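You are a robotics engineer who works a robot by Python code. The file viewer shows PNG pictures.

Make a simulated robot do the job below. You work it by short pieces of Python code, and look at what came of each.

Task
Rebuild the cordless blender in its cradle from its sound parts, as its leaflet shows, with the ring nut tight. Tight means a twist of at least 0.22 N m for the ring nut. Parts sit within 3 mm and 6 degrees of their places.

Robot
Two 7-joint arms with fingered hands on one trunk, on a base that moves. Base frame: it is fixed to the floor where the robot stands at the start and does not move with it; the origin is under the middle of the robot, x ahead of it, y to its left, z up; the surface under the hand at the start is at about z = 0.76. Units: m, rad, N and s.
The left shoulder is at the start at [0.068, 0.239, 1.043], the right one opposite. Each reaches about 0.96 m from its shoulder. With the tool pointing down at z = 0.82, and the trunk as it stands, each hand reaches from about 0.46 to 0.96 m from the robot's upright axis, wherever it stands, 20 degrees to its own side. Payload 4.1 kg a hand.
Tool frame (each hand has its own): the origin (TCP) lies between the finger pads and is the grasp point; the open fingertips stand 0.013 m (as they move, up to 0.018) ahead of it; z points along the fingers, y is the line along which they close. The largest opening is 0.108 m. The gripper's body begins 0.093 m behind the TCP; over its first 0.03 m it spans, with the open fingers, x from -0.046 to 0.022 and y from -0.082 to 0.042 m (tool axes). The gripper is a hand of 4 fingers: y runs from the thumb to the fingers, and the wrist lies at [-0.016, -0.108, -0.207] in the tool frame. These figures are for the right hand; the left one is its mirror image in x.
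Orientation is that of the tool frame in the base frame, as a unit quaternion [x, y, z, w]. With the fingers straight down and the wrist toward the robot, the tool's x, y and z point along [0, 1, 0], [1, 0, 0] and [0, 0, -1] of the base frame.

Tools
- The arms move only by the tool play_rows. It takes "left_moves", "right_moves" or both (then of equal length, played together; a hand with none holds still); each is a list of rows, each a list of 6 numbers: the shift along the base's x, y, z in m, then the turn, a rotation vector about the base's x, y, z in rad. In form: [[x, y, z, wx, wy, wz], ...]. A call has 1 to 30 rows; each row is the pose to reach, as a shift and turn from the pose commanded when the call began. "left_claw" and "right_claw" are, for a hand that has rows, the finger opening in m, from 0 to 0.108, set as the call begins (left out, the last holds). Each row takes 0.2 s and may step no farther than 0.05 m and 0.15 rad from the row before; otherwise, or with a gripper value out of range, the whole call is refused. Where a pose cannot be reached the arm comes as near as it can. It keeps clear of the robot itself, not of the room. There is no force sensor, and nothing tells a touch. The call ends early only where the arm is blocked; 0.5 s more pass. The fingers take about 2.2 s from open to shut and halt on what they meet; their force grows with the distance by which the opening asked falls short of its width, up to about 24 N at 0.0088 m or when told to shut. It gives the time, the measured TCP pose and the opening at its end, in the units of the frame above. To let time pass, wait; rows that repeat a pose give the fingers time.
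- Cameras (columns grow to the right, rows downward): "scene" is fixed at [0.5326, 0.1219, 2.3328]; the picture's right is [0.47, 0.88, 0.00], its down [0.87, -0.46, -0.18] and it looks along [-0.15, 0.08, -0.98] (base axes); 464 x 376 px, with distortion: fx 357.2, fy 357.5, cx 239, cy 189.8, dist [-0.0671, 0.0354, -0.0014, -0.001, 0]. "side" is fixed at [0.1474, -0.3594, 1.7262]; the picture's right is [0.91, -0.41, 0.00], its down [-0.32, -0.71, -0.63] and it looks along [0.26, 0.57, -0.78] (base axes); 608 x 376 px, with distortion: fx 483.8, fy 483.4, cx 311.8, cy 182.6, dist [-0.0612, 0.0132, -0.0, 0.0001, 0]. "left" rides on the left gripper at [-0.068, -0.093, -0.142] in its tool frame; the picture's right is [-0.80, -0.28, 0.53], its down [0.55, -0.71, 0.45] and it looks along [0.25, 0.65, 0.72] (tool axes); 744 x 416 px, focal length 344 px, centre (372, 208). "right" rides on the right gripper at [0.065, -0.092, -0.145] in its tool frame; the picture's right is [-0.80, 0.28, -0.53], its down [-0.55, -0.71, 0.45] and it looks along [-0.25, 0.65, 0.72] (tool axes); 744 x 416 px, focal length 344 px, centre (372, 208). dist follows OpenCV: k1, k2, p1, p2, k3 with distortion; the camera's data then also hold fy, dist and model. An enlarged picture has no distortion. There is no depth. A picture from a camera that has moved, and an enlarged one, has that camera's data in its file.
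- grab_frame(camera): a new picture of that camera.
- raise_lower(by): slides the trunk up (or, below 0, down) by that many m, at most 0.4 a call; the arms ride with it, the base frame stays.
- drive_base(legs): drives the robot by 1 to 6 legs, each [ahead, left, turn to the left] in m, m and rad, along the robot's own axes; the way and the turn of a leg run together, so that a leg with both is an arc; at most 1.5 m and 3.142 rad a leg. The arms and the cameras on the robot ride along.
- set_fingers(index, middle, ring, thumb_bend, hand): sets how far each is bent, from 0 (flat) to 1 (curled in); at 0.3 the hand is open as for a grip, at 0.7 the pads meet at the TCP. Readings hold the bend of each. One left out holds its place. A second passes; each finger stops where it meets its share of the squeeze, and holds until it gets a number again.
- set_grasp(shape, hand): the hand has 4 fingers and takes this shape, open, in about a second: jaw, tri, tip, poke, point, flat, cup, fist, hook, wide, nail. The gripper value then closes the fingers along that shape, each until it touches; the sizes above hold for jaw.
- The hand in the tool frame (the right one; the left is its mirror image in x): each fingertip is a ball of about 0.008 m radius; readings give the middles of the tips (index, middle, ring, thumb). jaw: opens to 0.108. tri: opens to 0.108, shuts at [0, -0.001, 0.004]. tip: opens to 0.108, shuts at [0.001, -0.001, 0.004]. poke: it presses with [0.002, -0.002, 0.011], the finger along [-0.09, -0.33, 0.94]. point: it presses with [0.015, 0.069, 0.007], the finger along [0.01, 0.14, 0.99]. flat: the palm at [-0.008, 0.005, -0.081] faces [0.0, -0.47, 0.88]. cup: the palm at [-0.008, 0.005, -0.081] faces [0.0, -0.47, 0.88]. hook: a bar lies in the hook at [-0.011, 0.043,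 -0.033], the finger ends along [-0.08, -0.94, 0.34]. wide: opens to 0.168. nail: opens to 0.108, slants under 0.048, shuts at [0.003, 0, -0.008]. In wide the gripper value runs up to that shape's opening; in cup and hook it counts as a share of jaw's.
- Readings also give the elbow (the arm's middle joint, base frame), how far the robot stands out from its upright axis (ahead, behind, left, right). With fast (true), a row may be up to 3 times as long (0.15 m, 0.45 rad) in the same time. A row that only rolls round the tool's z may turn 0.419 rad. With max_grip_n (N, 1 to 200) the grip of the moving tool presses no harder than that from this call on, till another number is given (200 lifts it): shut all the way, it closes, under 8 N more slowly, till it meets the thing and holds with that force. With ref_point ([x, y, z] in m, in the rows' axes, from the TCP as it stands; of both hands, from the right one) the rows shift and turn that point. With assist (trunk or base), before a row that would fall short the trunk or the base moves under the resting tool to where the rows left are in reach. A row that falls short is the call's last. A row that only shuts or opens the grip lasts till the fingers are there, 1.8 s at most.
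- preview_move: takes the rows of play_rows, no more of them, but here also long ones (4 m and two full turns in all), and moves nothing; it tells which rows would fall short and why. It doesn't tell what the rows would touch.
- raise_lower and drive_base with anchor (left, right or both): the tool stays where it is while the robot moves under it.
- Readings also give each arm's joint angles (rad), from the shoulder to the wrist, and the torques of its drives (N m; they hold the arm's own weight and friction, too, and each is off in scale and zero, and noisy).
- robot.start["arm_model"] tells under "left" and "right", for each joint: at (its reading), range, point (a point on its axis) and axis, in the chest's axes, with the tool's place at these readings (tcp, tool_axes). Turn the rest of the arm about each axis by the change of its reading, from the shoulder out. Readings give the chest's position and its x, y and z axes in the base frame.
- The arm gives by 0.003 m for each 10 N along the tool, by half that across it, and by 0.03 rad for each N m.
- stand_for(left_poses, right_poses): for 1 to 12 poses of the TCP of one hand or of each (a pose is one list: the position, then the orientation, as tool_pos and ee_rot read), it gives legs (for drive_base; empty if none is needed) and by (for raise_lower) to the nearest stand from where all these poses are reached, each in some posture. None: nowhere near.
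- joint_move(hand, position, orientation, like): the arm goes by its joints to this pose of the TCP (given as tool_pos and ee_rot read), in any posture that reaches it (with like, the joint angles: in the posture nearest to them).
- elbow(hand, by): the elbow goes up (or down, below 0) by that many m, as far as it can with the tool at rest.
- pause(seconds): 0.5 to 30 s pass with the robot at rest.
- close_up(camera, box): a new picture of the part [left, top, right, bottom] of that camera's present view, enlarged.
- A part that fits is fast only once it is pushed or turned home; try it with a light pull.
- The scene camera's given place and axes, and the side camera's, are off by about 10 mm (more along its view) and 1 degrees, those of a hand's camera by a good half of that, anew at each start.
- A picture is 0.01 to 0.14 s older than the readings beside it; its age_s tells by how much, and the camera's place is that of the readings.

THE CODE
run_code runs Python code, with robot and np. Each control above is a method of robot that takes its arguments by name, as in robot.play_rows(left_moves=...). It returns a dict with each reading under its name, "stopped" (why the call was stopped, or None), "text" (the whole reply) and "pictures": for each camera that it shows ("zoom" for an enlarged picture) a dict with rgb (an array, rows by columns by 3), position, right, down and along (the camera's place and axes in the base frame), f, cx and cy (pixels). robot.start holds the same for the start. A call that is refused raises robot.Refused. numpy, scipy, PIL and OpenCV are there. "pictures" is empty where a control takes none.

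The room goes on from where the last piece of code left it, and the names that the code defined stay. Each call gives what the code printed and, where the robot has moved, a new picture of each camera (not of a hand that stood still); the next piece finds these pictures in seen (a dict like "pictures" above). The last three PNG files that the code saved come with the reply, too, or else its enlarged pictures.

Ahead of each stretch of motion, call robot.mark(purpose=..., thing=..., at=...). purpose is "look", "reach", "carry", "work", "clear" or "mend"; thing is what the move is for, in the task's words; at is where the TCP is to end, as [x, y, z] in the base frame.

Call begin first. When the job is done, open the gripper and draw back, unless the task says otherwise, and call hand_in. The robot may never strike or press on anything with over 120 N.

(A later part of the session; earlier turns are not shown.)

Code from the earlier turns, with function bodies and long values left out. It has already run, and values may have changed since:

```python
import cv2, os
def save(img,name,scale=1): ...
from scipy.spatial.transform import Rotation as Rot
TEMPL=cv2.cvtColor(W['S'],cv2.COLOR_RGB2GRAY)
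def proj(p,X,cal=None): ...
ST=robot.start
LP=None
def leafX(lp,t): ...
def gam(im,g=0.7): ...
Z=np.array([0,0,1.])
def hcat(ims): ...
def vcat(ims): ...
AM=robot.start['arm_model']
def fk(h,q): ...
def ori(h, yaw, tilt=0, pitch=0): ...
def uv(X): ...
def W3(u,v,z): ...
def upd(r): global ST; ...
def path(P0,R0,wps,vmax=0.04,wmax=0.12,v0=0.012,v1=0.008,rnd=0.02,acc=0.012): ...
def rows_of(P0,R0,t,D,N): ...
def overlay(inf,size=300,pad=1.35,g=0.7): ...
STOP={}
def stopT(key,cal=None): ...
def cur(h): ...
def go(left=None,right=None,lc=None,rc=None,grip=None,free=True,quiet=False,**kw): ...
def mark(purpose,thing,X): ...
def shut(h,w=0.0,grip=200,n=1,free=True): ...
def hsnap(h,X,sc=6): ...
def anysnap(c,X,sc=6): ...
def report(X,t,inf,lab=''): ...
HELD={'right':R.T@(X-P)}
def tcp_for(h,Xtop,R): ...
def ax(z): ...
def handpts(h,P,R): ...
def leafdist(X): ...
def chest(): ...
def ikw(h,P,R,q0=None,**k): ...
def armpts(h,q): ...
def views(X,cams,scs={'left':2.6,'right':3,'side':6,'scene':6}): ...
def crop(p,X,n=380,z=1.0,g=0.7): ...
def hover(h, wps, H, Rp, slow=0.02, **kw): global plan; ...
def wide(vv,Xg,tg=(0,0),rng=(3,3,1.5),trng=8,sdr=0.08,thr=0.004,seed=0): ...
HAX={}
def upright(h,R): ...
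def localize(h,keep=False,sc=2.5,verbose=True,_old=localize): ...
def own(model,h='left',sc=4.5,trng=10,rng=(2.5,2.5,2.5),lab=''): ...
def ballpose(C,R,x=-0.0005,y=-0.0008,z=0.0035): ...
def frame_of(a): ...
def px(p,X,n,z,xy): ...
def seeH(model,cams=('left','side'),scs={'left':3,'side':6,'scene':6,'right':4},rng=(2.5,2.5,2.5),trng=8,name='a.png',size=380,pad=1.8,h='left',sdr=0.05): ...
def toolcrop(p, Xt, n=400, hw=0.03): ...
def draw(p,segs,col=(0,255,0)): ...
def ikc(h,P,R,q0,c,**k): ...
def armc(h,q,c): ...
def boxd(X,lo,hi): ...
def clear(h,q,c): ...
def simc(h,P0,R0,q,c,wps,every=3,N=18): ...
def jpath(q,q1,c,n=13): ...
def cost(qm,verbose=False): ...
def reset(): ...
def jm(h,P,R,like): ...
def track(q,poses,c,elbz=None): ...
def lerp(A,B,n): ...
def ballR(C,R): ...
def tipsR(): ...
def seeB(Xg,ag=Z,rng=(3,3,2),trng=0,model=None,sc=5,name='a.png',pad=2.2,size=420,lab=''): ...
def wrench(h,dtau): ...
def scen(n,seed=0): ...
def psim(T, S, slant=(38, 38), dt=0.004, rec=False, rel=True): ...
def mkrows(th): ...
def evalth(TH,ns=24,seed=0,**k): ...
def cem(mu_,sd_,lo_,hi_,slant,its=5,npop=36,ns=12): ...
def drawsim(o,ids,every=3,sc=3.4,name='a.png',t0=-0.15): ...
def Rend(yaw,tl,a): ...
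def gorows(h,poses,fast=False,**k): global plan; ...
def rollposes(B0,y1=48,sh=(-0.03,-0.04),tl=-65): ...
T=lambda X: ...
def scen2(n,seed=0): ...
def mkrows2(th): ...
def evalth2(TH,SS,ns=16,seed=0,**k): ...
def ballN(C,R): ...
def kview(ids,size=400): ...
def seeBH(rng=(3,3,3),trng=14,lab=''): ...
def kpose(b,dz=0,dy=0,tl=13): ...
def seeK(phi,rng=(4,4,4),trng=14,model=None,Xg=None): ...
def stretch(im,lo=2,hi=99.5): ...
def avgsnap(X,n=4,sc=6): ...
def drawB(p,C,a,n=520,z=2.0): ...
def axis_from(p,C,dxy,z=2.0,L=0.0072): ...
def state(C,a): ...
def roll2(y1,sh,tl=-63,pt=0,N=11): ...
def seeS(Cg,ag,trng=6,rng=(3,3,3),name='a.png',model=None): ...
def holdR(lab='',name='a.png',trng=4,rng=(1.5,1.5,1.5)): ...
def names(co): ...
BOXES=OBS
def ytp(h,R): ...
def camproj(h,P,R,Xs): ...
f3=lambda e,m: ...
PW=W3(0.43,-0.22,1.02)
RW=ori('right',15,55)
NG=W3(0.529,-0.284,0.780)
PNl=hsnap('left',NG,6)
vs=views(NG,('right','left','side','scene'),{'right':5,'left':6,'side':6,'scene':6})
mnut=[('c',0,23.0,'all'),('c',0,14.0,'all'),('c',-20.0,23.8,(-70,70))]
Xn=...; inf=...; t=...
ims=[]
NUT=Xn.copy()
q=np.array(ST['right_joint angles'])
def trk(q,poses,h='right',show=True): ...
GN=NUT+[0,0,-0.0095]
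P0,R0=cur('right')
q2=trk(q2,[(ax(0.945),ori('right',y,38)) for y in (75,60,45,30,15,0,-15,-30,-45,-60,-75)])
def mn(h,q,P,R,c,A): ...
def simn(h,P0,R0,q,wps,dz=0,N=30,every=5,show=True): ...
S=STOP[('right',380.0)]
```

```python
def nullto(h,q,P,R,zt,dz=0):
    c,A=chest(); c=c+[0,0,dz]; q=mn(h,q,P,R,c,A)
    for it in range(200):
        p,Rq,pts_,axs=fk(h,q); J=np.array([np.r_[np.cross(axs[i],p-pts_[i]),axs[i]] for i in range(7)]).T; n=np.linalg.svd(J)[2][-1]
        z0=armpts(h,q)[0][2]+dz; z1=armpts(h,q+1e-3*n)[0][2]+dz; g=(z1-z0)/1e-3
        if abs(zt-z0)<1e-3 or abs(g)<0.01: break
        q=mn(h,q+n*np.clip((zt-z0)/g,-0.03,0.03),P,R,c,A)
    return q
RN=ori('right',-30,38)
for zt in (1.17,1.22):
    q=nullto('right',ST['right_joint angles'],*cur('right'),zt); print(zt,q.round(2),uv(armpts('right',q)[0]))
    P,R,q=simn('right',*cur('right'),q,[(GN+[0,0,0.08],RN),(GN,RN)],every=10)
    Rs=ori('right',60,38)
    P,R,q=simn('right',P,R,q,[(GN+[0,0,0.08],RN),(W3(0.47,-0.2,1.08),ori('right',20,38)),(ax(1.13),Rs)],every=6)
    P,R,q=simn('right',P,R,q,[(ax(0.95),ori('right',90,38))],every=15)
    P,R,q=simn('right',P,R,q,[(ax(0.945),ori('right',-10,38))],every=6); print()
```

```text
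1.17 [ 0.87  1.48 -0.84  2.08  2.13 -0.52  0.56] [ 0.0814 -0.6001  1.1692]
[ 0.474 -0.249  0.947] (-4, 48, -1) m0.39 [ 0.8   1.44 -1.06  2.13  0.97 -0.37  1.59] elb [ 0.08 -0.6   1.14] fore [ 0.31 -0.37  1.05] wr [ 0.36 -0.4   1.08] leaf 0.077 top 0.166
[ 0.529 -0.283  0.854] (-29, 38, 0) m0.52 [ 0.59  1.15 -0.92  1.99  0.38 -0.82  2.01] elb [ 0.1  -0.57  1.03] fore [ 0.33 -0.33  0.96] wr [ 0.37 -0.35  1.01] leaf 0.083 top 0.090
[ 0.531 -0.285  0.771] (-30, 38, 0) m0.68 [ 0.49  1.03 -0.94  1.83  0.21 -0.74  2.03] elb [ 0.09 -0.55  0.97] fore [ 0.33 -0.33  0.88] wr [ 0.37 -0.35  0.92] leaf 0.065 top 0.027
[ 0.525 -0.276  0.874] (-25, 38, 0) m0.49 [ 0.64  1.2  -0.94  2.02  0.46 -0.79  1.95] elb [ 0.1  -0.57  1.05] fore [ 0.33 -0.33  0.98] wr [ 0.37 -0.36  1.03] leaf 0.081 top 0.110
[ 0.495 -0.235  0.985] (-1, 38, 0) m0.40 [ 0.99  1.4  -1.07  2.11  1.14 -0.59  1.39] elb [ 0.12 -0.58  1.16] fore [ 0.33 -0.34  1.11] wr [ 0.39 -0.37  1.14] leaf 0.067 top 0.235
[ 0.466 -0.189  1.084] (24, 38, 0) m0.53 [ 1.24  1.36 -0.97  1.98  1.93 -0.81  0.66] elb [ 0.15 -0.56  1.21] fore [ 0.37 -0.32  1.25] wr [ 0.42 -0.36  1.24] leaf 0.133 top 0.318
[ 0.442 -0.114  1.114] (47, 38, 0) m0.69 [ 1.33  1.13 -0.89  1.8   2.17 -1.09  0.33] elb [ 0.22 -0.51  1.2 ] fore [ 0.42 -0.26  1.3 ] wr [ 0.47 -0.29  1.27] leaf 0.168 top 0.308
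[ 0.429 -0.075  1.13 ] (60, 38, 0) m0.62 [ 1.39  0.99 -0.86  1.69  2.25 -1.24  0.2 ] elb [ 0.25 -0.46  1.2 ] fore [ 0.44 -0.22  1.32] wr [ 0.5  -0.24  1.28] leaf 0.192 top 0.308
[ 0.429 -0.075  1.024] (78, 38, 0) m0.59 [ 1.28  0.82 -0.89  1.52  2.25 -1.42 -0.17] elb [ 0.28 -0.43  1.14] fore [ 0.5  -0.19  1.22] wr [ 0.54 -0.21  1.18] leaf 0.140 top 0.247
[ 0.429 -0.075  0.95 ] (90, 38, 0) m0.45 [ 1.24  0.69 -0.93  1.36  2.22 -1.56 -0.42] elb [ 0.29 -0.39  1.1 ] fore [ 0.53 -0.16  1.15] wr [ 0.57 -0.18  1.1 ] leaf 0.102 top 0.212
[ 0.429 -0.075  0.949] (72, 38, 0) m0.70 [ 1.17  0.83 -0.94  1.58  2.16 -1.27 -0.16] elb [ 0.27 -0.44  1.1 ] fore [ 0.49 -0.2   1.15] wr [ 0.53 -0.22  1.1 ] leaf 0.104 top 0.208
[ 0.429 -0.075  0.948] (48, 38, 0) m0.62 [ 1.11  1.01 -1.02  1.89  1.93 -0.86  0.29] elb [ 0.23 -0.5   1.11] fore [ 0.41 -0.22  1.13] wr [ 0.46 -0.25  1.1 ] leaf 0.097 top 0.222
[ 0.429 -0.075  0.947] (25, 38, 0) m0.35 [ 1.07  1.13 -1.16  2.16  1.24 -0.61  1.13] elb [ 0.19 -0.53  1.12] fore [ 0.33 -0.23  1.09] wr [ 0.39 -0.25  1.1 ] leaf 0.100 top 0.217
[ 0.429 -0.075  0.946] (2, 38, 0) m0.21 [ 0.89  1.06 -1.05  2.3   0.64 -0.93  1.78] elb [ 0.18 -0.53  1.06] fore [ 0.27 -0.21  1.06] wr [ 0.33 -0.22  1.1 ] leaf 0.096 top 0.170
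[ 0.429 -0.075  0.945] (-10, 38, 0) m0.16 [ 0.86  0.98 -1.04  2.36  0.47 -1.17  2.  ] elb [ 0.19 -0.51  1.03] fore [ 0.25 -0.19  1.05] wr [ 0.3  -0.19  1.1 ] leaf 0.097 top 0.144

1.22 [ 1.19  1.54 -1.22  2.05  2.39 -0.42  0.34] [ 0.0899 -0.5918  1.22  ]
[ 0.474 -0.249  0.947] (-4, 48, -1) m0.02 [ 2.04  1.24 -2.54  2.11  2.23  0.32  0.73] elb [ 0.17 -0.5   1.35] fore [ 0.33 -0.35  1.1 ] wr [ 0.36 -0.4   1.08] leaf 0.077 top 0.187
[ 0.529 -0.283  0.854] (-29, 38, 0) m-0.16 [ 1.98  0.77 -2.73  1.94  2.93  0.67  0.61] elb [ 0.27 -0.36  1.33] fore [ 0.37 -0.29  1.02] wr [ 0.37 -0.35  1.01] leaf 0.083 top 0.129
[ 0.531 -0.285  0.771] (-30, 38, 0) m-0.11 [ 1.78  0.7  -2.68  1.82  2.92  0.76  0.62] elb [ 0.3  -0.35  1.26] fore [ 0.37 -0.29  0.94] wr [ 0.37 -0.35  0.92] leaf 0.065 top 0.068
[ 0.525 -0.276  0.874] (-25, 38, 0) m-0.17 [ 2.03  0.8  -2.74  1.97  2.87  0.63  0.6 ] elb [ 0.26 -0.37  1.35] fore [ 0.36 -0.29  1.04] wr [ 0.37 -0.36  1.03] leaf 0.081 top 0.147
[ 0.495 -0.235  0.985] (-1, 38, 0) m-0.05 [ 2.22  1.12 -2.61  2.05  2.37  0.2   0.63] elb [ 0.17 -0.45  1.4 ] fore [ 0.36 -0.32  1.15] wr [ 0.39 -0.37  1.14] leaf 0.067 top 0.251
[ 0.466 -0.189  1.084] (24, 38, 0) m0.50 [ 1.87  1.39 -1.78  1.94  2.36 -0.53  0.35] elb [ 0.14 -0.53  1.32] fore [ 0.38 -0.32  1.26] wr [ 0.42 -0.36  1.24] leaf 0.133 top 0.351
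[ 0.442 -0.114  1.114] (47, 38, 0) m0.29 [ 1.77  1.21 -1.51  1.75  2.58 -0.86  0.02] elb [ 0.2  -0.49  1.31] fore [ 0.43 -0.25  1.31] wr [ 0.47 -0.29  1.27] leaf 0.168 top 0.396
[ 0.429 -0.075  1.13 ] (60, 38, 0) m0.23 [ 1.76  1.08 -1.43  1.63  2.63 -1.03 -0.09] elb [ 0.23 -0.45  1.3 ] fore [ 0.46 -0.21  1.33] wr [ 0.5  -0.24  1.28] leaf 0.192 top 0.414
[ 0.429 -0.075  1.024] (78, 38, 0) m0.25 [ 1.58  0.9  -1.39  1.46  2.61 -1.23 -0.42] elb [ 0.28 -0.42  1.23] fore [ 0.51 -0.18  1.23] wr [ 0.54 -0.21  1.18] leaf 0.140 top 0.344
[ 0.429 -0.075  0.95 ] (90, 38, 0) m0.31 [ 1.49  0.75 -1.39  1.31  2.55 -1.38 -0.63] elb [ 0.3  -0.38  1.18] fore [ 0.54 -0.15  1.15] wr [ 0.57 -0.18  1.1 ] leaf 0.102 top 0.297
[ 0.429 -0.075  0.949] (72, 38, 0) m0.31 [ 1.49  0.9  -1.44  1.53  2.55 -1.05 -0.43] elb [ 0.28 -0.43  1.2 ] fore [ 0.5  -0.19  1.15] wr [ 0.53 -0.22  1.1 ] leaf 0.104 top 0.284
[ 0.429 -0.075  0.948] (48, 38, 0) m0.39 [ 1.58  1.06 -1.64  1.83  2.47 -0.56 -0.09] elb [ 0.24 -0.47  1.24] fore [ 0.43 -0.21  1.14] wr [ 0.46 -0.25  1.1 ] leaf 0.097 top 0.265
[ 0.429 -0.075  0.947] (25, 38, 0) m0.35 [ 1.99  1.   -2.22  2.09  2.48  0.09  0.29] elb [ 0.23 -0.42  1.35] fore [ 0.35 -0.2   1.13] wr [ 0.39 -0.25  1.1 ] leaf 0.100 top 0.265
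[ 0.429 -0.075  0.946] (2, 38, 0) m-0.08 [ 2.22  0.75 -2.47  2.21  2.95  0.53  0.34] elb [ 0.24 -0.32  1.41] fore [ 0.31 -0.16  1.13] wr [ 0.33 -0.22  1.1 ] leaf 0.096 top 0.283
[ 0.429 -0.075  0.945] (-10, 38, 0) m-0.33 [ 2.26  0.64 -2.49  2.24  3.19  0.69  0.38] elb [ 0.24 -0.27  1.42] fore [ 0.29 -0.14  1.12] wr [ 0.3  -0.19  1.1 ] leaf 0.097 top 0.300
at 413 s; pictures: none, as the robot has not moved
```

```python
P0,R0=cur('right')
for dz,de in ((0.0,0.1),(0.1,0.0),(0.1,0.07),(0.15,0.0),(0.15,0.05),(0.2,0.0)):
  for yw in (-30,-50):
    RN=ori('right',yw,36); q=nullto('right',ST['right_joint angles'],P0+[0,0,dz],R0,1.07+dz+de,dz); print('dz',dz,'de',de,end=' ')
    P,R,q=simn('right',P0+[0,0,dz],R0,q,[(GN+[0,0,0.08],RN),(GN,RN)],dz=dz,every=99)
sc=seen['scene'] if 'scene' in seen else None
q=anysnap('scene',W3(0.25,-0.45,0.85),3); im=q['rgb'].copy()
for u in np.arange(0.0,0.5,0.05):
    for v in np.arange(-0.65,-0.3,0.05):
        x=proj(q,W3(u,v,0.86))[0]; cv2.circle(im,(int(x[0]),int(x[1])),2,(255,0,0) if (round(u*100)%10 or round(v*100)%10) else (0,255,0),-1)
        if not(round(u*100)%10 or round(v*100)%10): cv2.putText(im,'%.1f,%.1f'%(u,v),(int(x[0])+3,int(x[1])),0,0.35,(255,255,0),1)
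save(cv2.resize(im,None,fx=2,fy=2),'a.png')
```

```text
dz 0.0 de 0.1 [ 0.531 -0.285  0.771] (-30, 36, 0) m0.67 [ 0.53  1.04 -0.97  1.84  0.23 -0.77  2.03] elb [ 0.1  -0.55  0.98] fore [ 0.33 -0.33  0.88] wr [ 0.37 -0.35  0.93] leaf 0.065 top 0.033
dz 0.0 de 0.1 [ 0.531 -0.285  0.771] (-50, 36, 0) m0.63 [ 0.56  0.96 -1.04  1.88  0.09 -1.15  2.36] elb [ 0.12 -0.52  0.96] fore [ 0.32 -0.27  0.88] wr [ 0.36 -0.29  0.93] leaf 0.041 top 0.041
dz 0.1 de 0.0 [ 0.531 -0.285  0.771] (-30, 36, 0) m0.91 [ 0.27  0.67 -0.6   1.61  0.19 -0.71  1.57] elb [ 0.05 -0.46  0.96] fore [ 0.34 -0.3   0.9 ] wr [ 0.37 -0.35  0.93] leaf 0.065 top 0.044
dz 0.1 de 0.0 [ 0.531 -0.285  0.771] (-50, 36, 0) m0.90 [ 0.27  0.58 -0.64  1.61 -0.14 -0.98  1.99] elb [ 0.05 -0.43  0.94] fore [ 0.33 -0.25  0.88] wr [ 0.36 -0.29  0.93] leaf 0.041 top 0.039
dz 0.1 de 0.07 [ 0.531 -0.285  0.771] (-30, 36, 0) m0.92 [ 0.34  0.78 -0.78  1.6   0.13 -0.66  1.8 ] elb [ 0.07 -0.49  0.99] fore [ 0.33 -0.31  0.89] wr [ 0.37 -0.35  0.93] leaf 0.065 top 0.047
dz 0.1 de 0.07 [ 0.531 -0.285  0.771] (-50, 36, 0) m0.80 [ 0.35  0.71 -0.83  1.62 -0.11 -0.98  2.2 ] elb [ 0.08 -0.47  0.97] fore [ 0.32 -0.26  0.88] wr [ 0.36 -0.29  0.93] leaf 0.041 top 0.051
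dz 0.15 de 0.0 [ 0.531 -0.285  0.771] (-30, 36, 0) m0.97 [ 0.25  0.57 -0.57  1.46  0.15 -0.61  1.51] elb [ 0.05 -0.43  0.98] fore [ 0.34 -0.3   0.9 ] wr [ 0.37 -0.35  0.93] leaf 0.065 top 0.069
dz 0.15 de 0.0 [ 0.531 -0.285  0.771] (-50, 36, 0) m0.88 [ 0.24  0.47 -0.59  1.45 -0.23 -0.85  1.97] elb [ 0.04 -0.4   0.97] fore [ 0.33 -0.25  0.89] wr [ 0.36 -0.29  0.93] leaf 0.041 top 0.072
dz 0.15 de 0.05 [ 0.531 -0.285  0.771] (-30, 36, 0) m1.04 [ 0.29  0.64 -0.68  1.45  0.11 -0.57  1.66] elb [ 0.06 -0.45  1.  ] fore [ 0.33 -0.31  0.89] wr [ 0.37 -0.35  0.93] leaf 0.065 top 0.066
dz 0.15 de 0.05 [ 0.531 -0.285  0.771] (-50, 36, 0) m0.89 [ 0.28  0.56 -0.71  1.46 -0.21 -0.86  2.11] elb [ 0.06 -0.42  0.98] fore [ 0.32 -0.26  0.88] wr [ 0.36 -0.29  0.93] leaf 0.041 top 0.074
dz 0.2 de 0.0 [ 0.531 -0.285  0.771] (-30, 36, 0) m0.87 [ 0.25  0.47 -0.53  1.28  0.12 -0.48  1.43] elb [ 0.05 -0.4   1.02] fore [ 0.34 -0.3   0.9 ] wr [ 0.37 -0.35  0.93] leaf 0.065 top 0.074
dz 0.2 de 0.0 [ 0.531 -0.285  0.771] (-50, 36, 0) m0.77 [ 0.22  0.36 -0.51  1.26 -0.33 -0.69  1.95] elb [ 0.04 -0.36  1.  ] fore [ 0.33 -0.25  0.89] wr [ 0.36 -0.29  0.93] leaf 0.041 top 0.112
at 413 s; pictures: a.png
```

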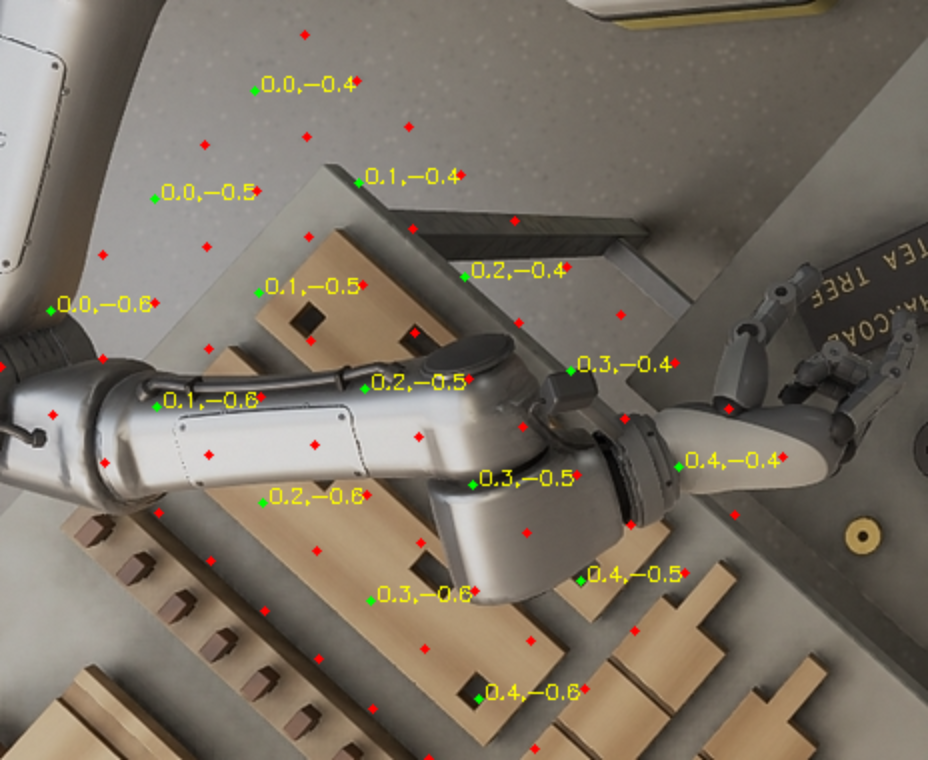

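```python
dz=0.15; P0,R0=cur('right'); c,A=chest(); q=np.array(ST['right_joint angles'])
for s in np.linspace(0,dz,16): q=mn('right',q,P0,R0,c+[0,0,s],A)
RN=ori('right',-32,38)
P,R,q=simn('right',P0,R0,q,[(GN+[0,0,0.08],RN),(GN,RN)],dz=dz,every=6); print()
P,R,q=simn('right',P,R,q,[(GN+[0,0,0.08],RN),(W3(0.47,-0.2,1.08),ori('right',25,38)),(ax(1.13),ori('right',75,38))],dz=dz,every=6)
P,R,q=simn('right',P,R,q,[(ax(0.95),ori('right',90,38))],dz=dz,every=15); print()
for k in range(2):
    P,R,q=simn('right',P,R,q,[(ax(0.945),ori('right',-20,38))],dz=dz,every=6)
    P,R,q=simn('right',P,R,q,[(ax(0.945),ori('right',90,38))],dz=dz,every=30); print()
P0,R0=cur('left'); q=np.array(ST['left_joint angles'])
for s in np.linspace(0,dz,16): q=mn('left',q,P0,R0,c+[0,0,s],A)
P,R,q=simn('left',P0,R0,q,[(W3(0.42,0.02,0.90),ori('left',0,80)),(ax(0.895),ori('left',0,80))],dz=dz,every=10)
```

```text
[ 0.452 -0.236  0.984] (5, 52, -1) m0.54 [ 0.35  1.08 -0.56  1.98  1.38 -0.57  0.8 ] elb [ 0.05 -0.57  1.13] fore [ 0.32 -0.37  1.12] wr [ 0.36 -0.42  1.1 ] leaf 0.098 top 0.212
[ 0.485 -0.256  0.929] (-10, 46, -2) m0.60 [ 0.26  0.9  -0.53  1.91  0.8  -0.65  1.19] elb [ 0.04 -0.53  1.06] fore [ 0.31 -0.34  1.06] wr [ 0.35 -0.39  1.06] leaf 0.074 top 0.171
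[ 0.518 -0.276  0.874] (-26, 40, -1) m0.74 [ 0.22  0.67 -0.46  1.77  0.37 -0.78  1.38] elb [ 0.04 -0.47  1.  ] fore [ 0.33 -0.31  1.  ] wr [ 0.36 -0.36  1.02] leaf 0.083 top 0.113
[ 0.531 -0.285  0.811] (-32, 38, 0) m0.93 [ 0.21  0.53 -0.45  1.58  0.18 -0.72  1.43] elb [ 0.04 -0.42  0.98] fore [ 0.34 -0.29  0.94] wr [ 0.37 -0.35  0.96] leaf 0.073 top 0.079
[ 0.531 -0.285  0.771] (-32, 38, 0) m0.88 [ 0.21  0.48 -0.45  1.46  0.14 -0.62  1.41] elb [ 0.03 -0.41  0.97] fore [ 0.34 -0.29  0.9 ] wr [ 0.37 -0.35  0.92] leaf 0.063 top 0.069

[ 0.522 -0.272  0.885] (-24, 38, 0) m0.73 [ 0.26  0.69 -0.48  1.78  0.39 -0.82  1.35] elb [ 0.05 -0.47  1.01] fore [ 0.33 -0.31  1.02] wr [ 0.37 -0.36  1.04] leaf 0.080 top 0.123
[ 0.493 -0.231  0.996] (4, 38, 0) m0.56 [ 0.48  1.01 -0.6   1.96  1.08 -0.78  0.96] elb [ 0.1  -0.55  1.13] fore [ 0.35 -0.33  1.15] wr [ 0.39 -0.38  1.15] leaf 0.072 top 0.237
[ 0.464 -0.183  1.087] (32, 38, 0) m0.62 [ 0.75  1.05 -0.6   1.9   1.7  -1.01  0.43] elb [ 0.16 -0.54  1.19] fore [ 0.4  -0.32  1.26] wr [ 0.45 -0.36  1.24] leaf 0.134 top 0.300
[ 0.442 -0.114  1.114] (59, 38, 0) m0.69 [ 0.96  0.85 -0.63  1.7   1.94 -1.32  0.08] elb [ 0.23 -0.47  1.2 ] fore [ 0.46 -0.26  1.31] wr [ 0.51 -0.28  1.27] leaf 0.171 top 0.308
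[ 0.429 -0.075  1.13 ] (75, 38, 0) m0.51 [ 1.08  0.72 -0.67  1.57  2.02 -1.5  -0.07] elb [ 0.27 -0.42  1.21] fore [ 0.49 -0.2   1.33] wr [ 0.54 -0.22  1.28] leaf 0.199 top 0.319
[ 0.429 -0.075  1.024] (84, 38, 0) m0.44 [ 1.01  0.6  -0.75  1.39  1.96 -1.56 -0.36] elb [ 0.27 -0.38  1.16] fore [ 0.52 -0.18  1.23] wr [ 0.56 -0.2   1.18] leaf 0.139 top 0.276
[ 0.429 -0.075  0.95 ] (90, 38, 0) m0.39 [ 0.99  0.5  -0.8   1.2   1.91 -1.61 -0.58] elb [ 0.27 -0.35  1.14] fore [ 0.54 -0.15  1.15] wr [ 0.57 -0.18  1.1 ] leaf 0.102 top 0.259

[ 0.429 -0.075  0.949] (70, 38, 0) m0.68 [ 0.86  0.63 -0.76  1.46  1.84 -1.33 -0.27] elb [ 0.23 -0.41  1.12] fore [ 0.49 -0.2   1.15] wr [ 0.52 -0.22  1.1 ] leaf 0.105 top 0.231
[ 0.429 -0.075  0.948] (44, 38, 0) m0.73 [ 0.69  0.76 -0.77  1.79  1.55 -0.97  0.23] elb [ 0.18 -0.46  1.1 ] fore [ 0.4  -0.22  1.13] wr [ 0.45 -0.25  1.1 ] leaf 0.096 top 0.212
[ 0.429 -0.075  0.947] (19, 38, 0) m0.50 [ 0.5   0.75 -0.75  2.02  0.91 -0.86  0.92] elb [ 0.12 -0.47  1.06] fore [ 0.32 -0.21  1.1 ] wr [ 0.37 -0.24  1.1 ] leaf 0.099 top 0.168
[ 0.429 -0.075  0.946] (-6, 38, 0) m0.40 [ 0.32  0.55 -0.69  2.12  0.3  -1.1   1.36] elb [ 0.07 -0.42  0.99] fore [ 0.26 -0.16  1.08] wr [ 0.31 -0.2   1.1 ] leaf 0.097 top 0.098
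[ 0.429 -0.075  0.945] (-20, 38, 0) m0.39 [ 0.26  0.42 -0.69  2.12  0.03 -1.25  1.53] elb [ 0.05 -0.38  0.96] fore [ 0.24 -0.13  1.07] wr [ 0.28 -0.17  1.1 ] leaf 0.101 top 0.080
[ 0.429 -0.075  0.945] (90, 38, 0) m0.44 [ 1.02  0.51 -0.87  1.18  1.96 -1.57 -0.6 ] elb [ 0.27 -0.35  1.15] fore [ 0.54 -0.15  1.15] wr [ 0.57 -0.18  1.1 ] leaf 0.099 top 0.267

[ 0.429 -0.075  0.945] (70, 38, 0) m0.73 [ 0.89  0.66 -0.84  1.45  1.89 -1.27 -0.3 ] elb [ 0.24 -0.41  1.13] fore [ 0.49 -0.2   1.15] wr [ 0.52 -0.22  1.1 ] leaf 0.103 top 0.244
[ 0.429 -0.075  0.945] (44, 38, 0) m0.73 [ 0.75  0.81 -0.87  1.78  1.6  -0.88  0.23] elb [ 0.19 -0.47  1.12] fore [ 0.4  -0.22  1.13] wr [ 0.45 -0.25  1.1 ] leaf 0.095 top 0.234
[ 0.429 -0.075  0.945] (19, 38, 0) m0.50 [ 0.55  0.82 -0.85  2.02  0.89 -0.78  0.99] elb [ 0.13 -0.49  1.08] fore [ 0.32 -0.21  1.09] wr [ 0.37 -0.24  1.1 ] leaf 0.098 top 0.191
[ 0.429 -0.075  0.945] (-6, 38, 0) m0.40 [ 0.35  0.61 -0.75  2.12  0.29 -1.06  1.45] elb [ 0.08 -0.44  1.  ] fore [ 0.26 -0.17  1.07] wr [ 0.31 -0.2   1.1 ] leaf 0.097 top 0.114
[ 0.429 -0.075  0.945] (-20, 38, 0) m0.39 [ 0.3   0.48 -0.75  2.12  0.03 -1.24  1.61] elb [ 0.06 -0.4   0.97] fore [ 0.24 -0.13  1.07] wr [ 0.28 -0.17  1.1 ] leaf 0.101 top 0.084
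[ 0.429 -0.075  0.945] (90, 38, 0) m0.48 [ 1.05  0.53 -0.94  1.18  2.02 -1.53 -0.62] elb [ 0.28 -0.35  1.16] fore [ 0.54 -0.15  1.15] wr [ 0.57 -0.18  1.1 ] leaf 0.099 top 0.278

[0.415 0.052 0.96 ] (-10, 66, 1) m0.52 [ 0.28  0.67 -0.59  1.99  1.16 -0.57  0.84] elb [0.05 0.45 1.01] fore [0.29 0.23 1.05] wr [0.34 0.26 1.03] leaf 0.121 top 0.657
[ 0.423 -0.009  0.898] (0, 80, 0) m0.72 [ 0.18  0.41 -0.62  1.79  1.15 -0.33  0.75] elb [0.02 0.37 0.95] fore [0.28 0.16 0.96] wr [0.31 0.2  0.92] leaf 0.080 top 0.577
[ 0.429 -0.075  0.895] (0, 80, 0) m0.63 [ 0.2   0.23 -0.62  1.71  0.97 -0.37  0.8 ] elb [0.02 0.3  0.93] fore [0.28 0.1  0.95] wr [0.32 0.13 0.92] leaf 0.070 top 0.510
at 413 s; pictures: none, as the robot has not moved
```

```python
print(ST['right_fingertips'],ST['right_bend'])
P,R=stopT(('right',ST['t']))
Cc=P+R@np.array([-0.015,0.01,-0.035])
vs2=views(Cc,('left','side','scene'),{'left':4,'side':5,'scene':6})
ims=[]
for c_,p in vs2.items():
    im=gam(p['rgb'],0.7).copy()
    for zz in (0,-0.02,-0.04,-0.06):
        for yy in (-0.02,0,0.02,0.04,0.06):
            x=proj(p,P+R@np.array([-0.028,yy,zz]))[0]; cv2.circle(im,(int(x[0]),int(x[1])),2,(255,0,0) if zz else (0,255,0),-1)
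    for f in ST['right_fingertips']:
        x=proj(p,P+R@np.array(f))[0]; cv2.circle(im,(int(x[0]),int(x[1])),4,(0,255,255),1)
    ims.append(im)
save(hcat(ims),'a.png')
q=anysnap('side',W3(0.5,-0.29,0.77),3.2); im=gam(q['rgb'],0.7).copy()
for u in np.arange(0.40,0.62,0.02):
    for v in np.arange(-0.40,-0.18,0.02):
        x=proj(q,W3(u,v,0.783))[0]; k=(round(u*100)%10==0 and round(v*100)%10==0); cv2.circle(im,(int(x[0]),int(x[1])),1+k,(0,255,0) if k else (255,0,0),-1)
        if k: cv2.putText(im,'%.1f,%.1f'%(u,v),(int(x[0])+3,int(x[1])),0,0.35,(255,255,0),1)
save(cv2.resize(im,None,fx=1.8,fy=1.8),'b.png')
```

```text
[[-0.0006, 0.0317, 0.0047], [-0.009, -0.0046, -0.0514], [-0.0279, -0.0079, -0.0608], [-0.0031, -0.0327, 0.0031]] [0.51, 0.93, 0.95, 0.53]
at 413 s; pictures: a.png, b.png
```

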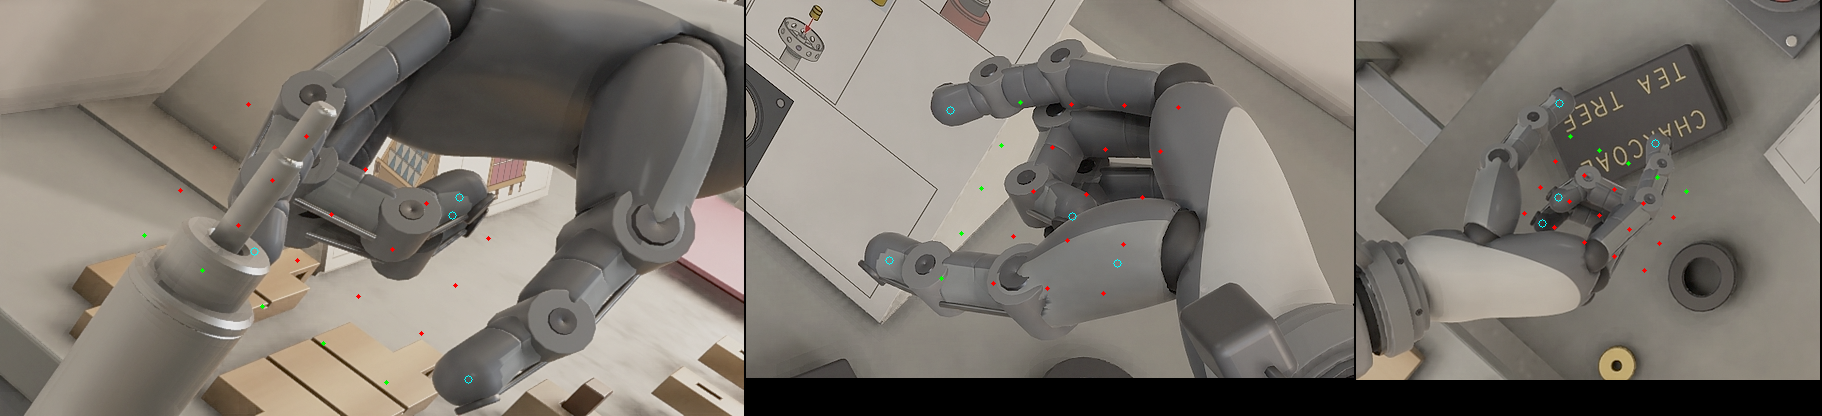

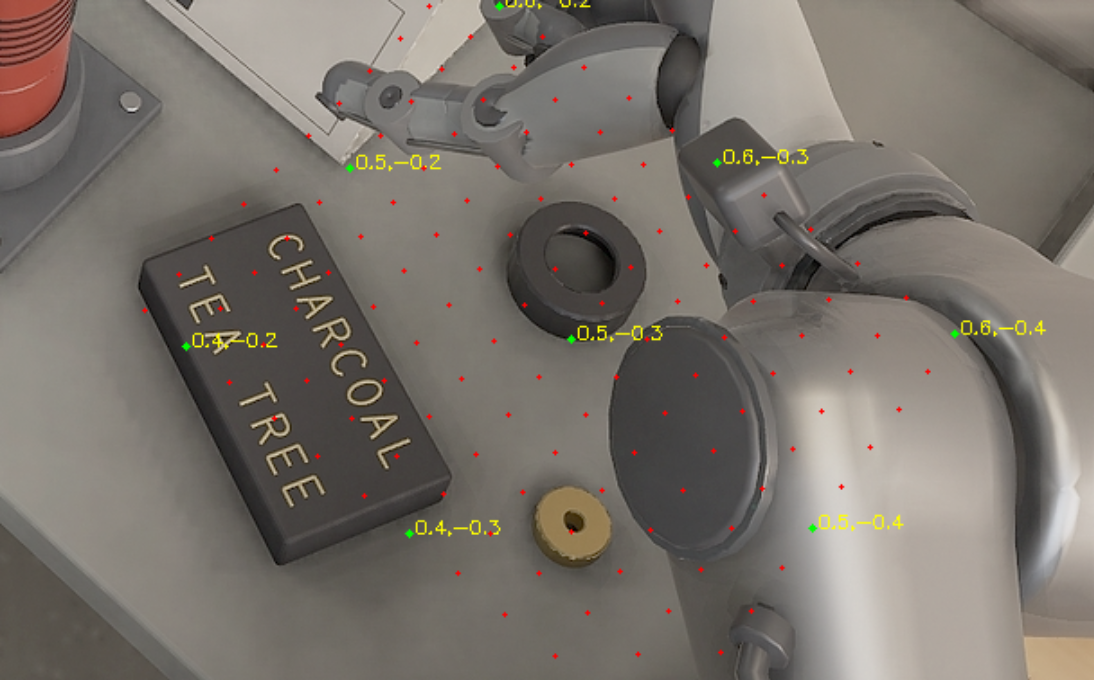

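```python
RN=ori('right',-32,38); GN=NUT+[0,0,-0.0093]; PGN=ballpose(GN,RN,x=-0.0018,y=-0.0005,z=0.004)
mark('reach','ring nut',PGN)
r=upd(robot.raise_lower(by=0.15,anchor='both')); print(r['stopped'],ST['chest position'],ST['right_joint angles'],uv(ST['right_elbow'])); reset()
print(uv(cur('right')[0]),uv(cur('left')[0]))
H=PGN+[0,0,0.04]
hover('right',[(W3(0.50,-0.268,0.90),ori('right',-22,42))],H,RN,slow=0.012,rc=0.074,grip=200)
tipsR(); localize('right')
vs=views(NUT,('right','side','scene'),{'right':2.5,'side':5,'scene':6}); save(hcat([gam(vs[c]['rgb'],0.7) for c in vs]),'a.png')
```

```text
None [-0.1342, -0.0581, 1.2988] [0.372, 1.103, -0.457, 1.969, 1.754, -0.698, 0.49] [ 0.0585 -0.5696  1.1371]
[ 0.4309 -0.2238  1.0196] [0.4088 0.0834 1.0194]
right t 419.1 uvz [ 0.5314 -0.2852  0.8172] meas-cmd [0.2 0.6 1.4] [-0.  6. -3.] w 0.0742 q [ 0.21  0.55 -0.44  1.61  0.2  -0.74  1.43] elb [ 0.03 -0.42  0.98]
   tips [0.0001, 0.0442, 0.0043] [-0.0043, -0.0451, 0.0024] dist 0.0893 w 0.0742 bend [0.42, 0.93, 0.95, 0.43]
no leaflet
at 419 s; pictures: scene, right, side, a.png
```

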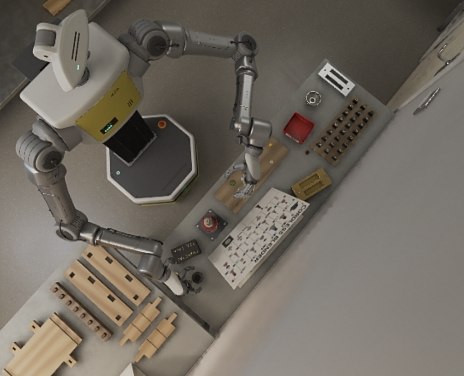

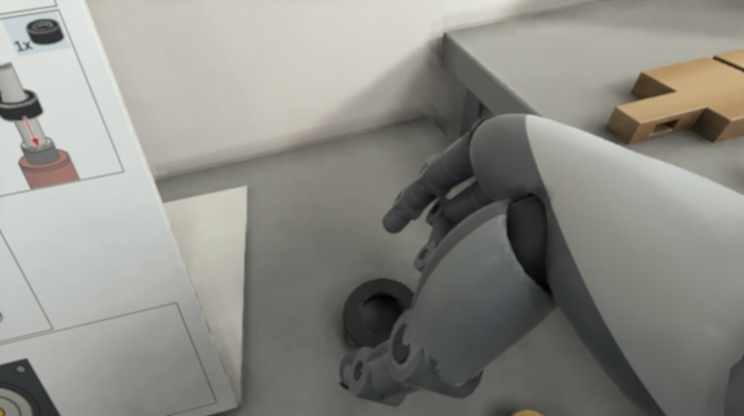

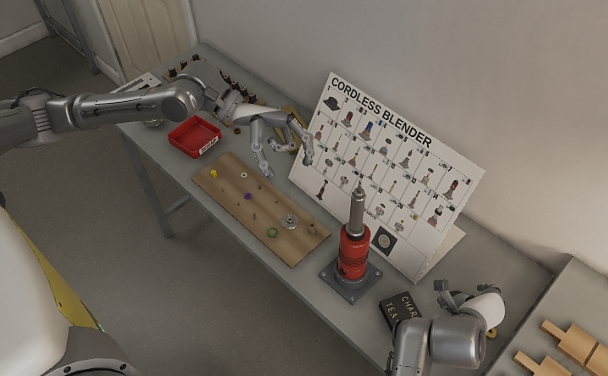

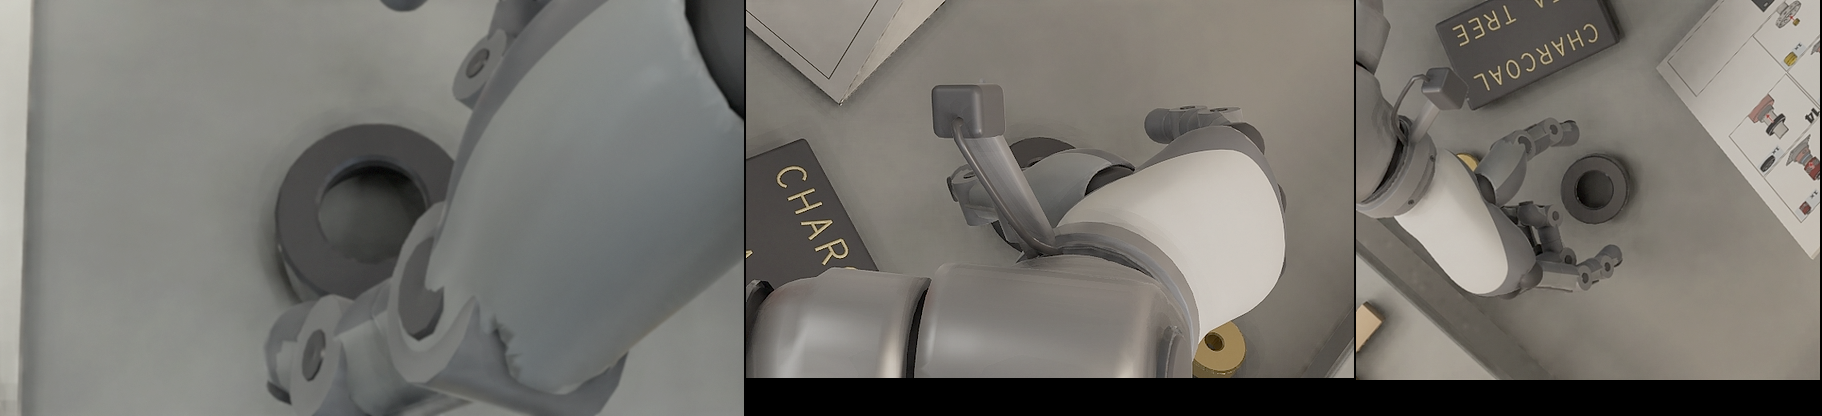

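```python
mnutR=[('c',0,23.0,(-200,-10)),('c',0,14.15,(-230,-20))]
p=hsnap('right',NUT,4)
X,t,inf=wide([(p,mnutR)],NUT,(0,0),rng=(4,4,0),trng=0,sdr=0.1); report(X,t,inf,'nut own')
X2,t2,inf2=wide([(vs['scene'],[('c',0,23.4,'all'),('c',0,13.9,'all')])],NUT,(0,0),rng=(4,4,0),trng=0,sdr=0.3); report(X2,t2,inf2,'nut scene')
save(hcat([overlay(i,400,1.3,0.5) for i in inf+inf2]),'a.png')
```

```text
nut own uvz [ 0.5323 -0.285   0.7809] tilt deg uv [-0. -0.] [('right', 0.8, [0.05, 0.06])]
nut scene uvz [ 0.5314 -0.2846  0.7809] tilt deg uv [-0. -0.] [('scene', 0.67, [-0.04, 0.15])]
at 419 s; pictures: a.png
```

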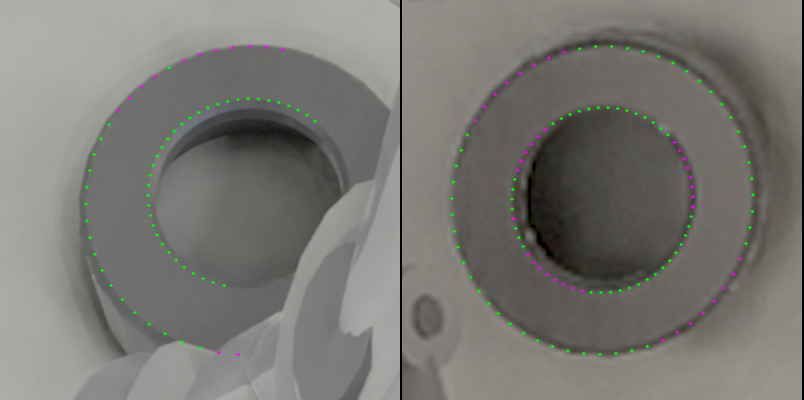

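```python
NUT=W3(0.532,-0.2849,0.7809); GN=NUT+[0,0,-0.0093]; PGN=ballpose(GN,RN,x=-0.0018,y=-0.0005,z=0.004)
go(right=[(PGN+[0,0,0.02],RN),(PGN,RN)],rc=0.064,vmax=0.012,v0=0.004,v1=0.003,rnd=0.004,acc=0.005)
tipsR(); P,R=stopT(('right',ST['t']))
p=hsnap('right',NUT,3.5); mnutR=[('c',0,23.05,(-220,-40)),('c',0,14.2,(-260,-20))]
X,t,inf=wide([(p,mnutR)],NUT,(0,0),rng=(3,3,2),trng=0,sdr=0.03); report(X,t,inf,'nut own'); print('grip point in tool',(R.T@(X+[0,0,-0.0093]-P)*1e3).round(1))
psc=anysnap('scene',NUT,6); im=psc['rgb'].copy()
for f in (ST['right_fingertips'][0],ST['right_fingertips'][3]):
    x=proj(psc,P+R@np.array(f))[0]; cv2.circle(im,(int(x[0]),int(x[1])),2,(0,255,255),1)
save(hcat([gam(p['rgb'],0.7),overlay(inf[0],416,1.3,0.5),gam(im,0.7)]),'a.png')
```

```text
right t 420.6 uvz [ 0.5325 -0.285   0.776 ] meas-cmd [1.2 1.9 0.3] [ 2. -5. -2.] w 0.0659 q [ 0.2   0.49 -0.44  1.48  0.15 -0.63  1.4 ] elb [ 0.03 -0.41  0.97]
   tips [-0.0003, 0.0405, 0.0043] [-0.0047, -0.0403, 0.0028] dist 0.0808 w 0.0659 bend [0.46, 0.93, 0.95, 0.46]
nut own uvz [ 0.5321 -0.2862  0.7818] tilt deg uv [-0. -0.] [('right', 0.89, [0.01, -0.01])]
grip point in tool [-3.1  0.3  2. ]
at 421 s; pictures: scene, right, side, a.png
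```

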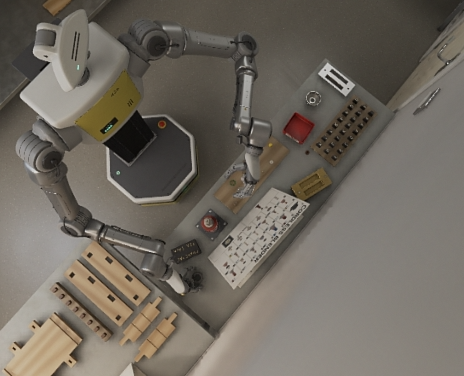

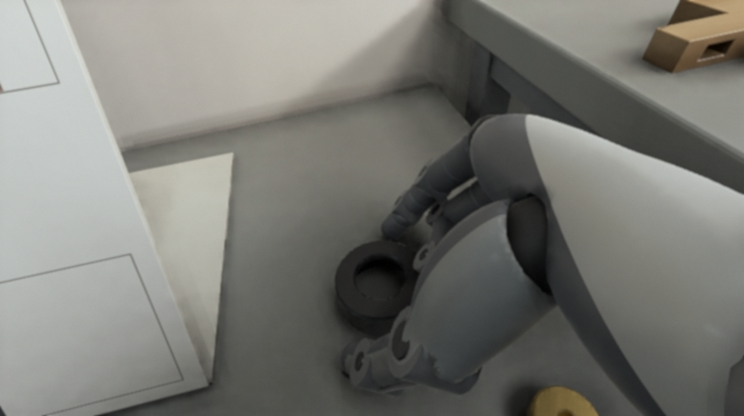

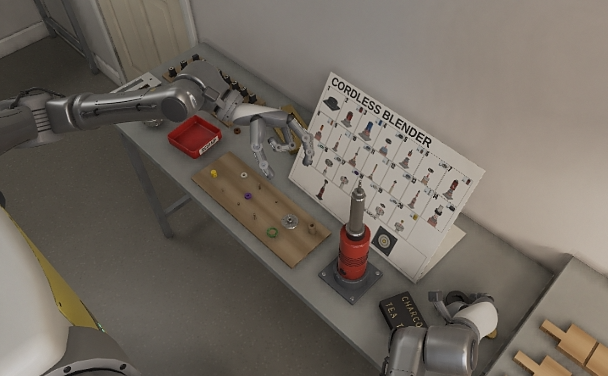

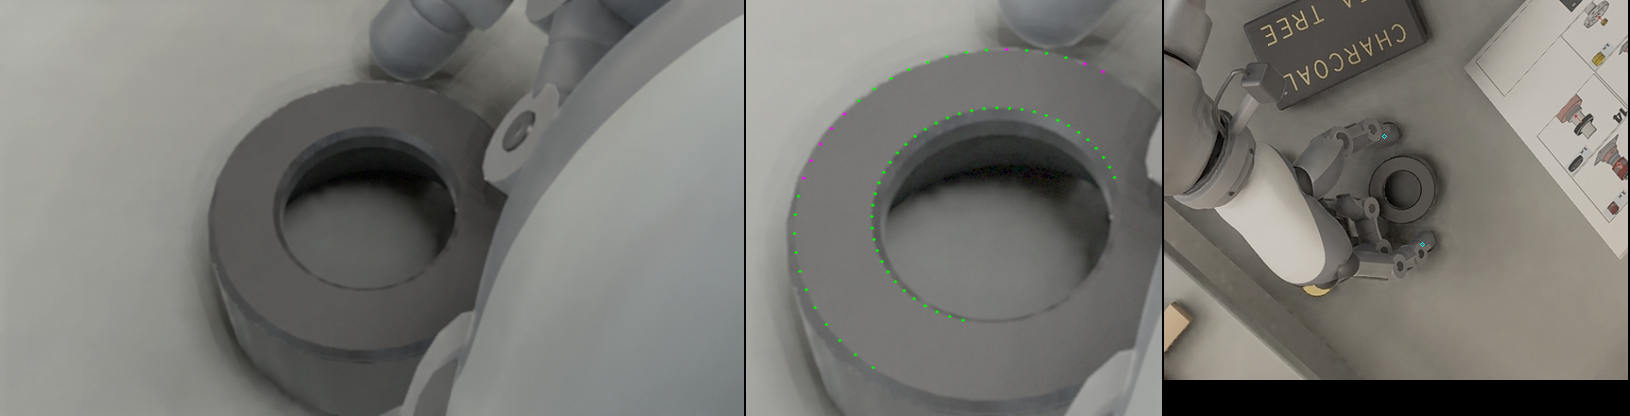

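```python
HELD['right']=R.T@(X-P); HAX['right']=R.T@Z
shut('right',0.0,7,n=2,free=False); tipsR()
i1=own(mnutR,h='right',sc=3.5,trng=5,rng=(2.5,2.5,1.5),lab='gripped')
mark('carry','ring nut',ax(0.952))
P,R=cur('right')
gorows('right',[(P,R),(P+[0,0,0.002],R),(P+[0,0,0.008],R),(P+[0,0,0.018],R),(P+[0,0,0.028],R),(P+[0,0,0.034],R)],rc=0.0,grip=10)
tipsR(); i2=own(mnutR,h='right',sc=3.5,trng=6,rng=(2.5,2.5,2.5),lab='lifted')
save(hcat([overlay(i1,416,1.5,0.5),overlay(i2,416,1.5,0.5)]),'a.png')
```

```text
right t 422.7 uvz [ 0.5325 -0.285   0.776 ] meas-cmd [0.4 0.8 0.3] [ 1. -2. -1.] w 0.0422 q [ 0.2   0.49 -0.44  1.48  0.15 -0.63  1.4 ] elb [ 0.03 -0.41  0.97]
   tips [0.0005, 0.026, 0.0041] [-0.0026, -0.0317, 0.0031] dist 0.0577 w 0.0422 bend [0.56, 0.97, 0.99, 0.54]
gripped t 422.7 in hand mm [ 2.29 -1.53 -5.31] axis [ 0.608 -0.006 -0.794] inl 0.91 [ 0.01 -0.02]
right t 424.4 uvz [ 0.5313 -0.2848  0.8097] meas-cmd [-2.8  0.5 -0.8] [ 2. -1. -2.] w 0.041 q [ 0.2   0.52 -0.43  1.59  0.18 -0.72  1.41] elb [ 0.03 -0.42  0.97]
   tips [0.0005, 0.0263, 0.0041] [-0.0026, -0.0317, 0.0031] dist 0.0580 w 0.041 bend [0.56, 1.0, 1.0, 0.54]
lifted t 424.4 in hand mm [ 1.98 -1.4  -5.5 ] axis [ 0.608 -0.004 -0.794] inl 0.86 [ 0.01 -0.01]
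at 424 s; pictures: scene, right, side, a.png
```

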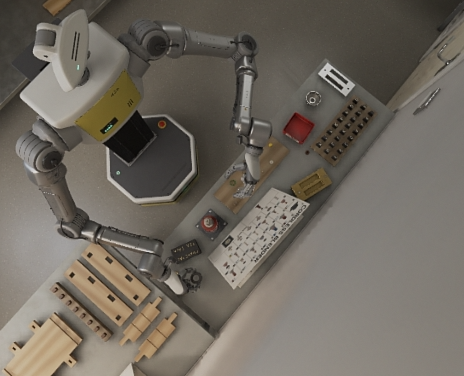

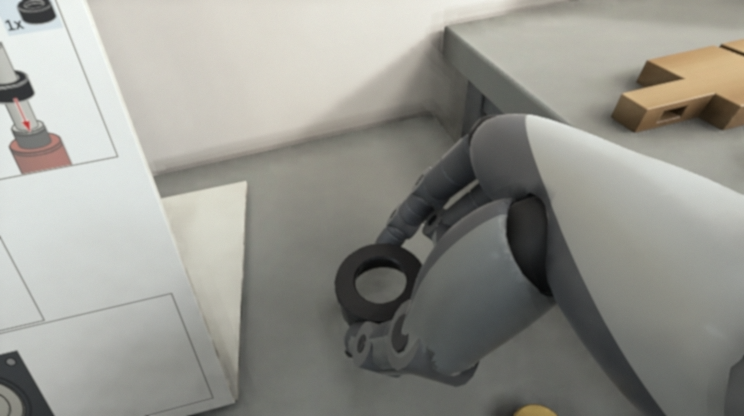

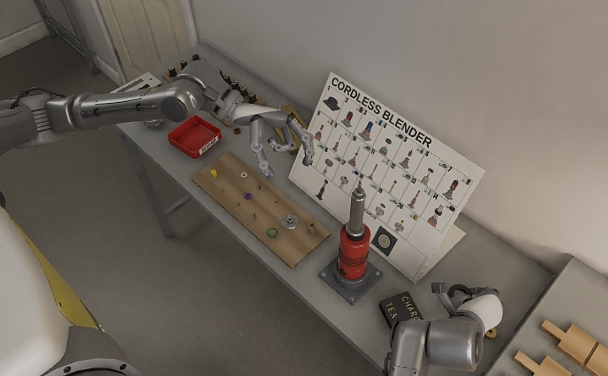

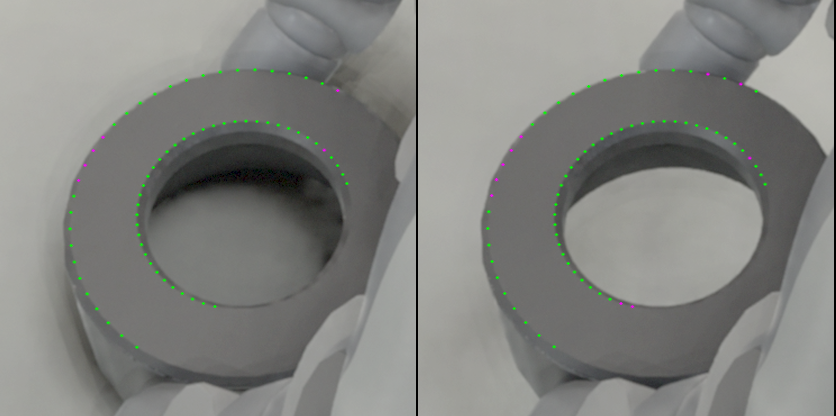

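```python
TUBT=W3(0.4295,-0.0735,1.065)
Rp=upright('right',ori('right',85,38)); H=tcp_for('right',TUBT+[0,0,0.012],Rp); P,R=cur('right')
wps=[(P+W3(-0.005,0,0.06),R),(W3(0.475,-0.22,1.07),ori('right',20,38)),(H+W3(0.005,-0.05,0.072),ori('right',68,38)),(H+[0,0,0.07],Rp),(H+[0,0,0.04],Rp)]
_=simn('right',P,R,ST['right_joint angles'],wps+[(H,Rp)],every=4)
go(right=wps+[(H,Rp)],vmax=0.04,wmax=0.13,rnd=0.02,v1=0.003,acc=0.008)
mnA={'right':[('c',0,23.05,(-220,-40)),('c',0,14.2,(-260,-20))],'left':[('c',0,23.05,(-100,100)),('c',0,14.2,(-100,100)),('c',-20.3,24.0,(-80,-20)),('c',-20.3,24.0,(30,80))],'side':[('c',0,23.05,(100,260)),('c',0,14.2,(100,260))],'scene':[('c',0,23.3,'all'),('c',0,14.0,'all')]}
vs=views(TUBT,('right','left','side','scene'),{'right':3,'left':3,'side':6,'scene':6}); save(hcat([crop(vs[c],TUBT,416,z,0.7) for c,z in (('right',1),('left',1),('side',1.3),('scene',2.5))]),'a.png')
```

```text
[ 0.521 -0.279  0.889] (-27, 38, 0) m0.71 [ 0.24  0.65 -0.44  1.8   0.33 -0.87  1.38] elb [ 0.04 -0.46  1.  ] fore [ 0.33 -0.3   1.02] wr [ 0.36 -0.35  1.04] leaf 0.087 top 0.114
[ 0.501 -0.252  0.97 ] (-6, 38, 0) m0.57 [ 0.37  0.92 -0.51  1.95  0.84 -0.83  1.11] elb [ 0.07 -0.53  1.08] fore [ 0.34 -0.33  1.11] wr [ 0.38 -0.38  1.12] leaf 0.070 top 0.193
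[ 0.48  -0.226  1.05 ] (15, 38, 0) m0.55 [ 0.58  1.08 -0.54  1.96  1.4  -0.88  0.71] elb [ 0.11 -0.56  1.16] fore [ 0.36 -0.35  1.21] wr [ 0.41 -0.39  1.2 ] leaf 0.103 top 0.273
[ 0.461 -0.188  1.094] (36, 38, 0) m0.66 [ 0.76  1.02 -0.54  1.86  1.76 -1.1   0.35] elb [ 0.16 -0.53  1.18] fore [ 0.41 -0.33  1.27] wr [ 0.46 -0.36  1.25] leaf 0.140 top 0.295
[ 0.443 -0.145  1.126] (57, 38, 0) m0.65 [ 0.92  0.9  -0.56  1.71  1.95 -1.35  0.1 ] elb [ 0.22 -0.49  1.2 ] fore [ 0.45 -0.29  1.32] wr [ 0.5  -0.31  1.28] leaf 0.176 top 0.308
[ 0.43  -0.093  1.142] (78, 38, 0) m0.42 [ 1.08  0.72 -0.62  1.54  2.04 -1.59 -0.11] elb [ 0.27 -0.42  1.21] fore [ 0.5  -0.21  1.34] wr [ 0.54 -0.23  1.3 ] leaf 0.208 top 0.321
[ 0.428 -0.072  1.092] (85, 37, 0) m0.38 [ 1.08  0.62 -0.68  1.45  2.   -1.63 -0.25] elb [ 0.28 -0.38  1.19] fore [ 0.51 -0.17  1.29] wr [ 0.56 -0.19  1.25] leaf 0.176 top 0.302
[ 0.428 -0.072  1.071] (85, 37, 0) m0.39 [ 1.05  0.61 -0.69  1.44  1.98 -1.62 -0.28] elb [ 0.27 -0.38  1.18] fore [ 0.51 -0.17  1.27] wr [ 0.56 -0.19  1.23] leaf 0.165 top 0.292
right t 430.5 uvz [ 0.4277 -0.0709  1.0709] meas-cmd [-0.1  1.1 -0.5] [-1.  1.  2.] w 0.0416 q [ 1.05  0.63 -0.7   1.46  1.99 -1.61 -0.27] elb [ 0.28 -0.39  1.18]
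at 430 s; pictures: scene, right, side, a.png
```

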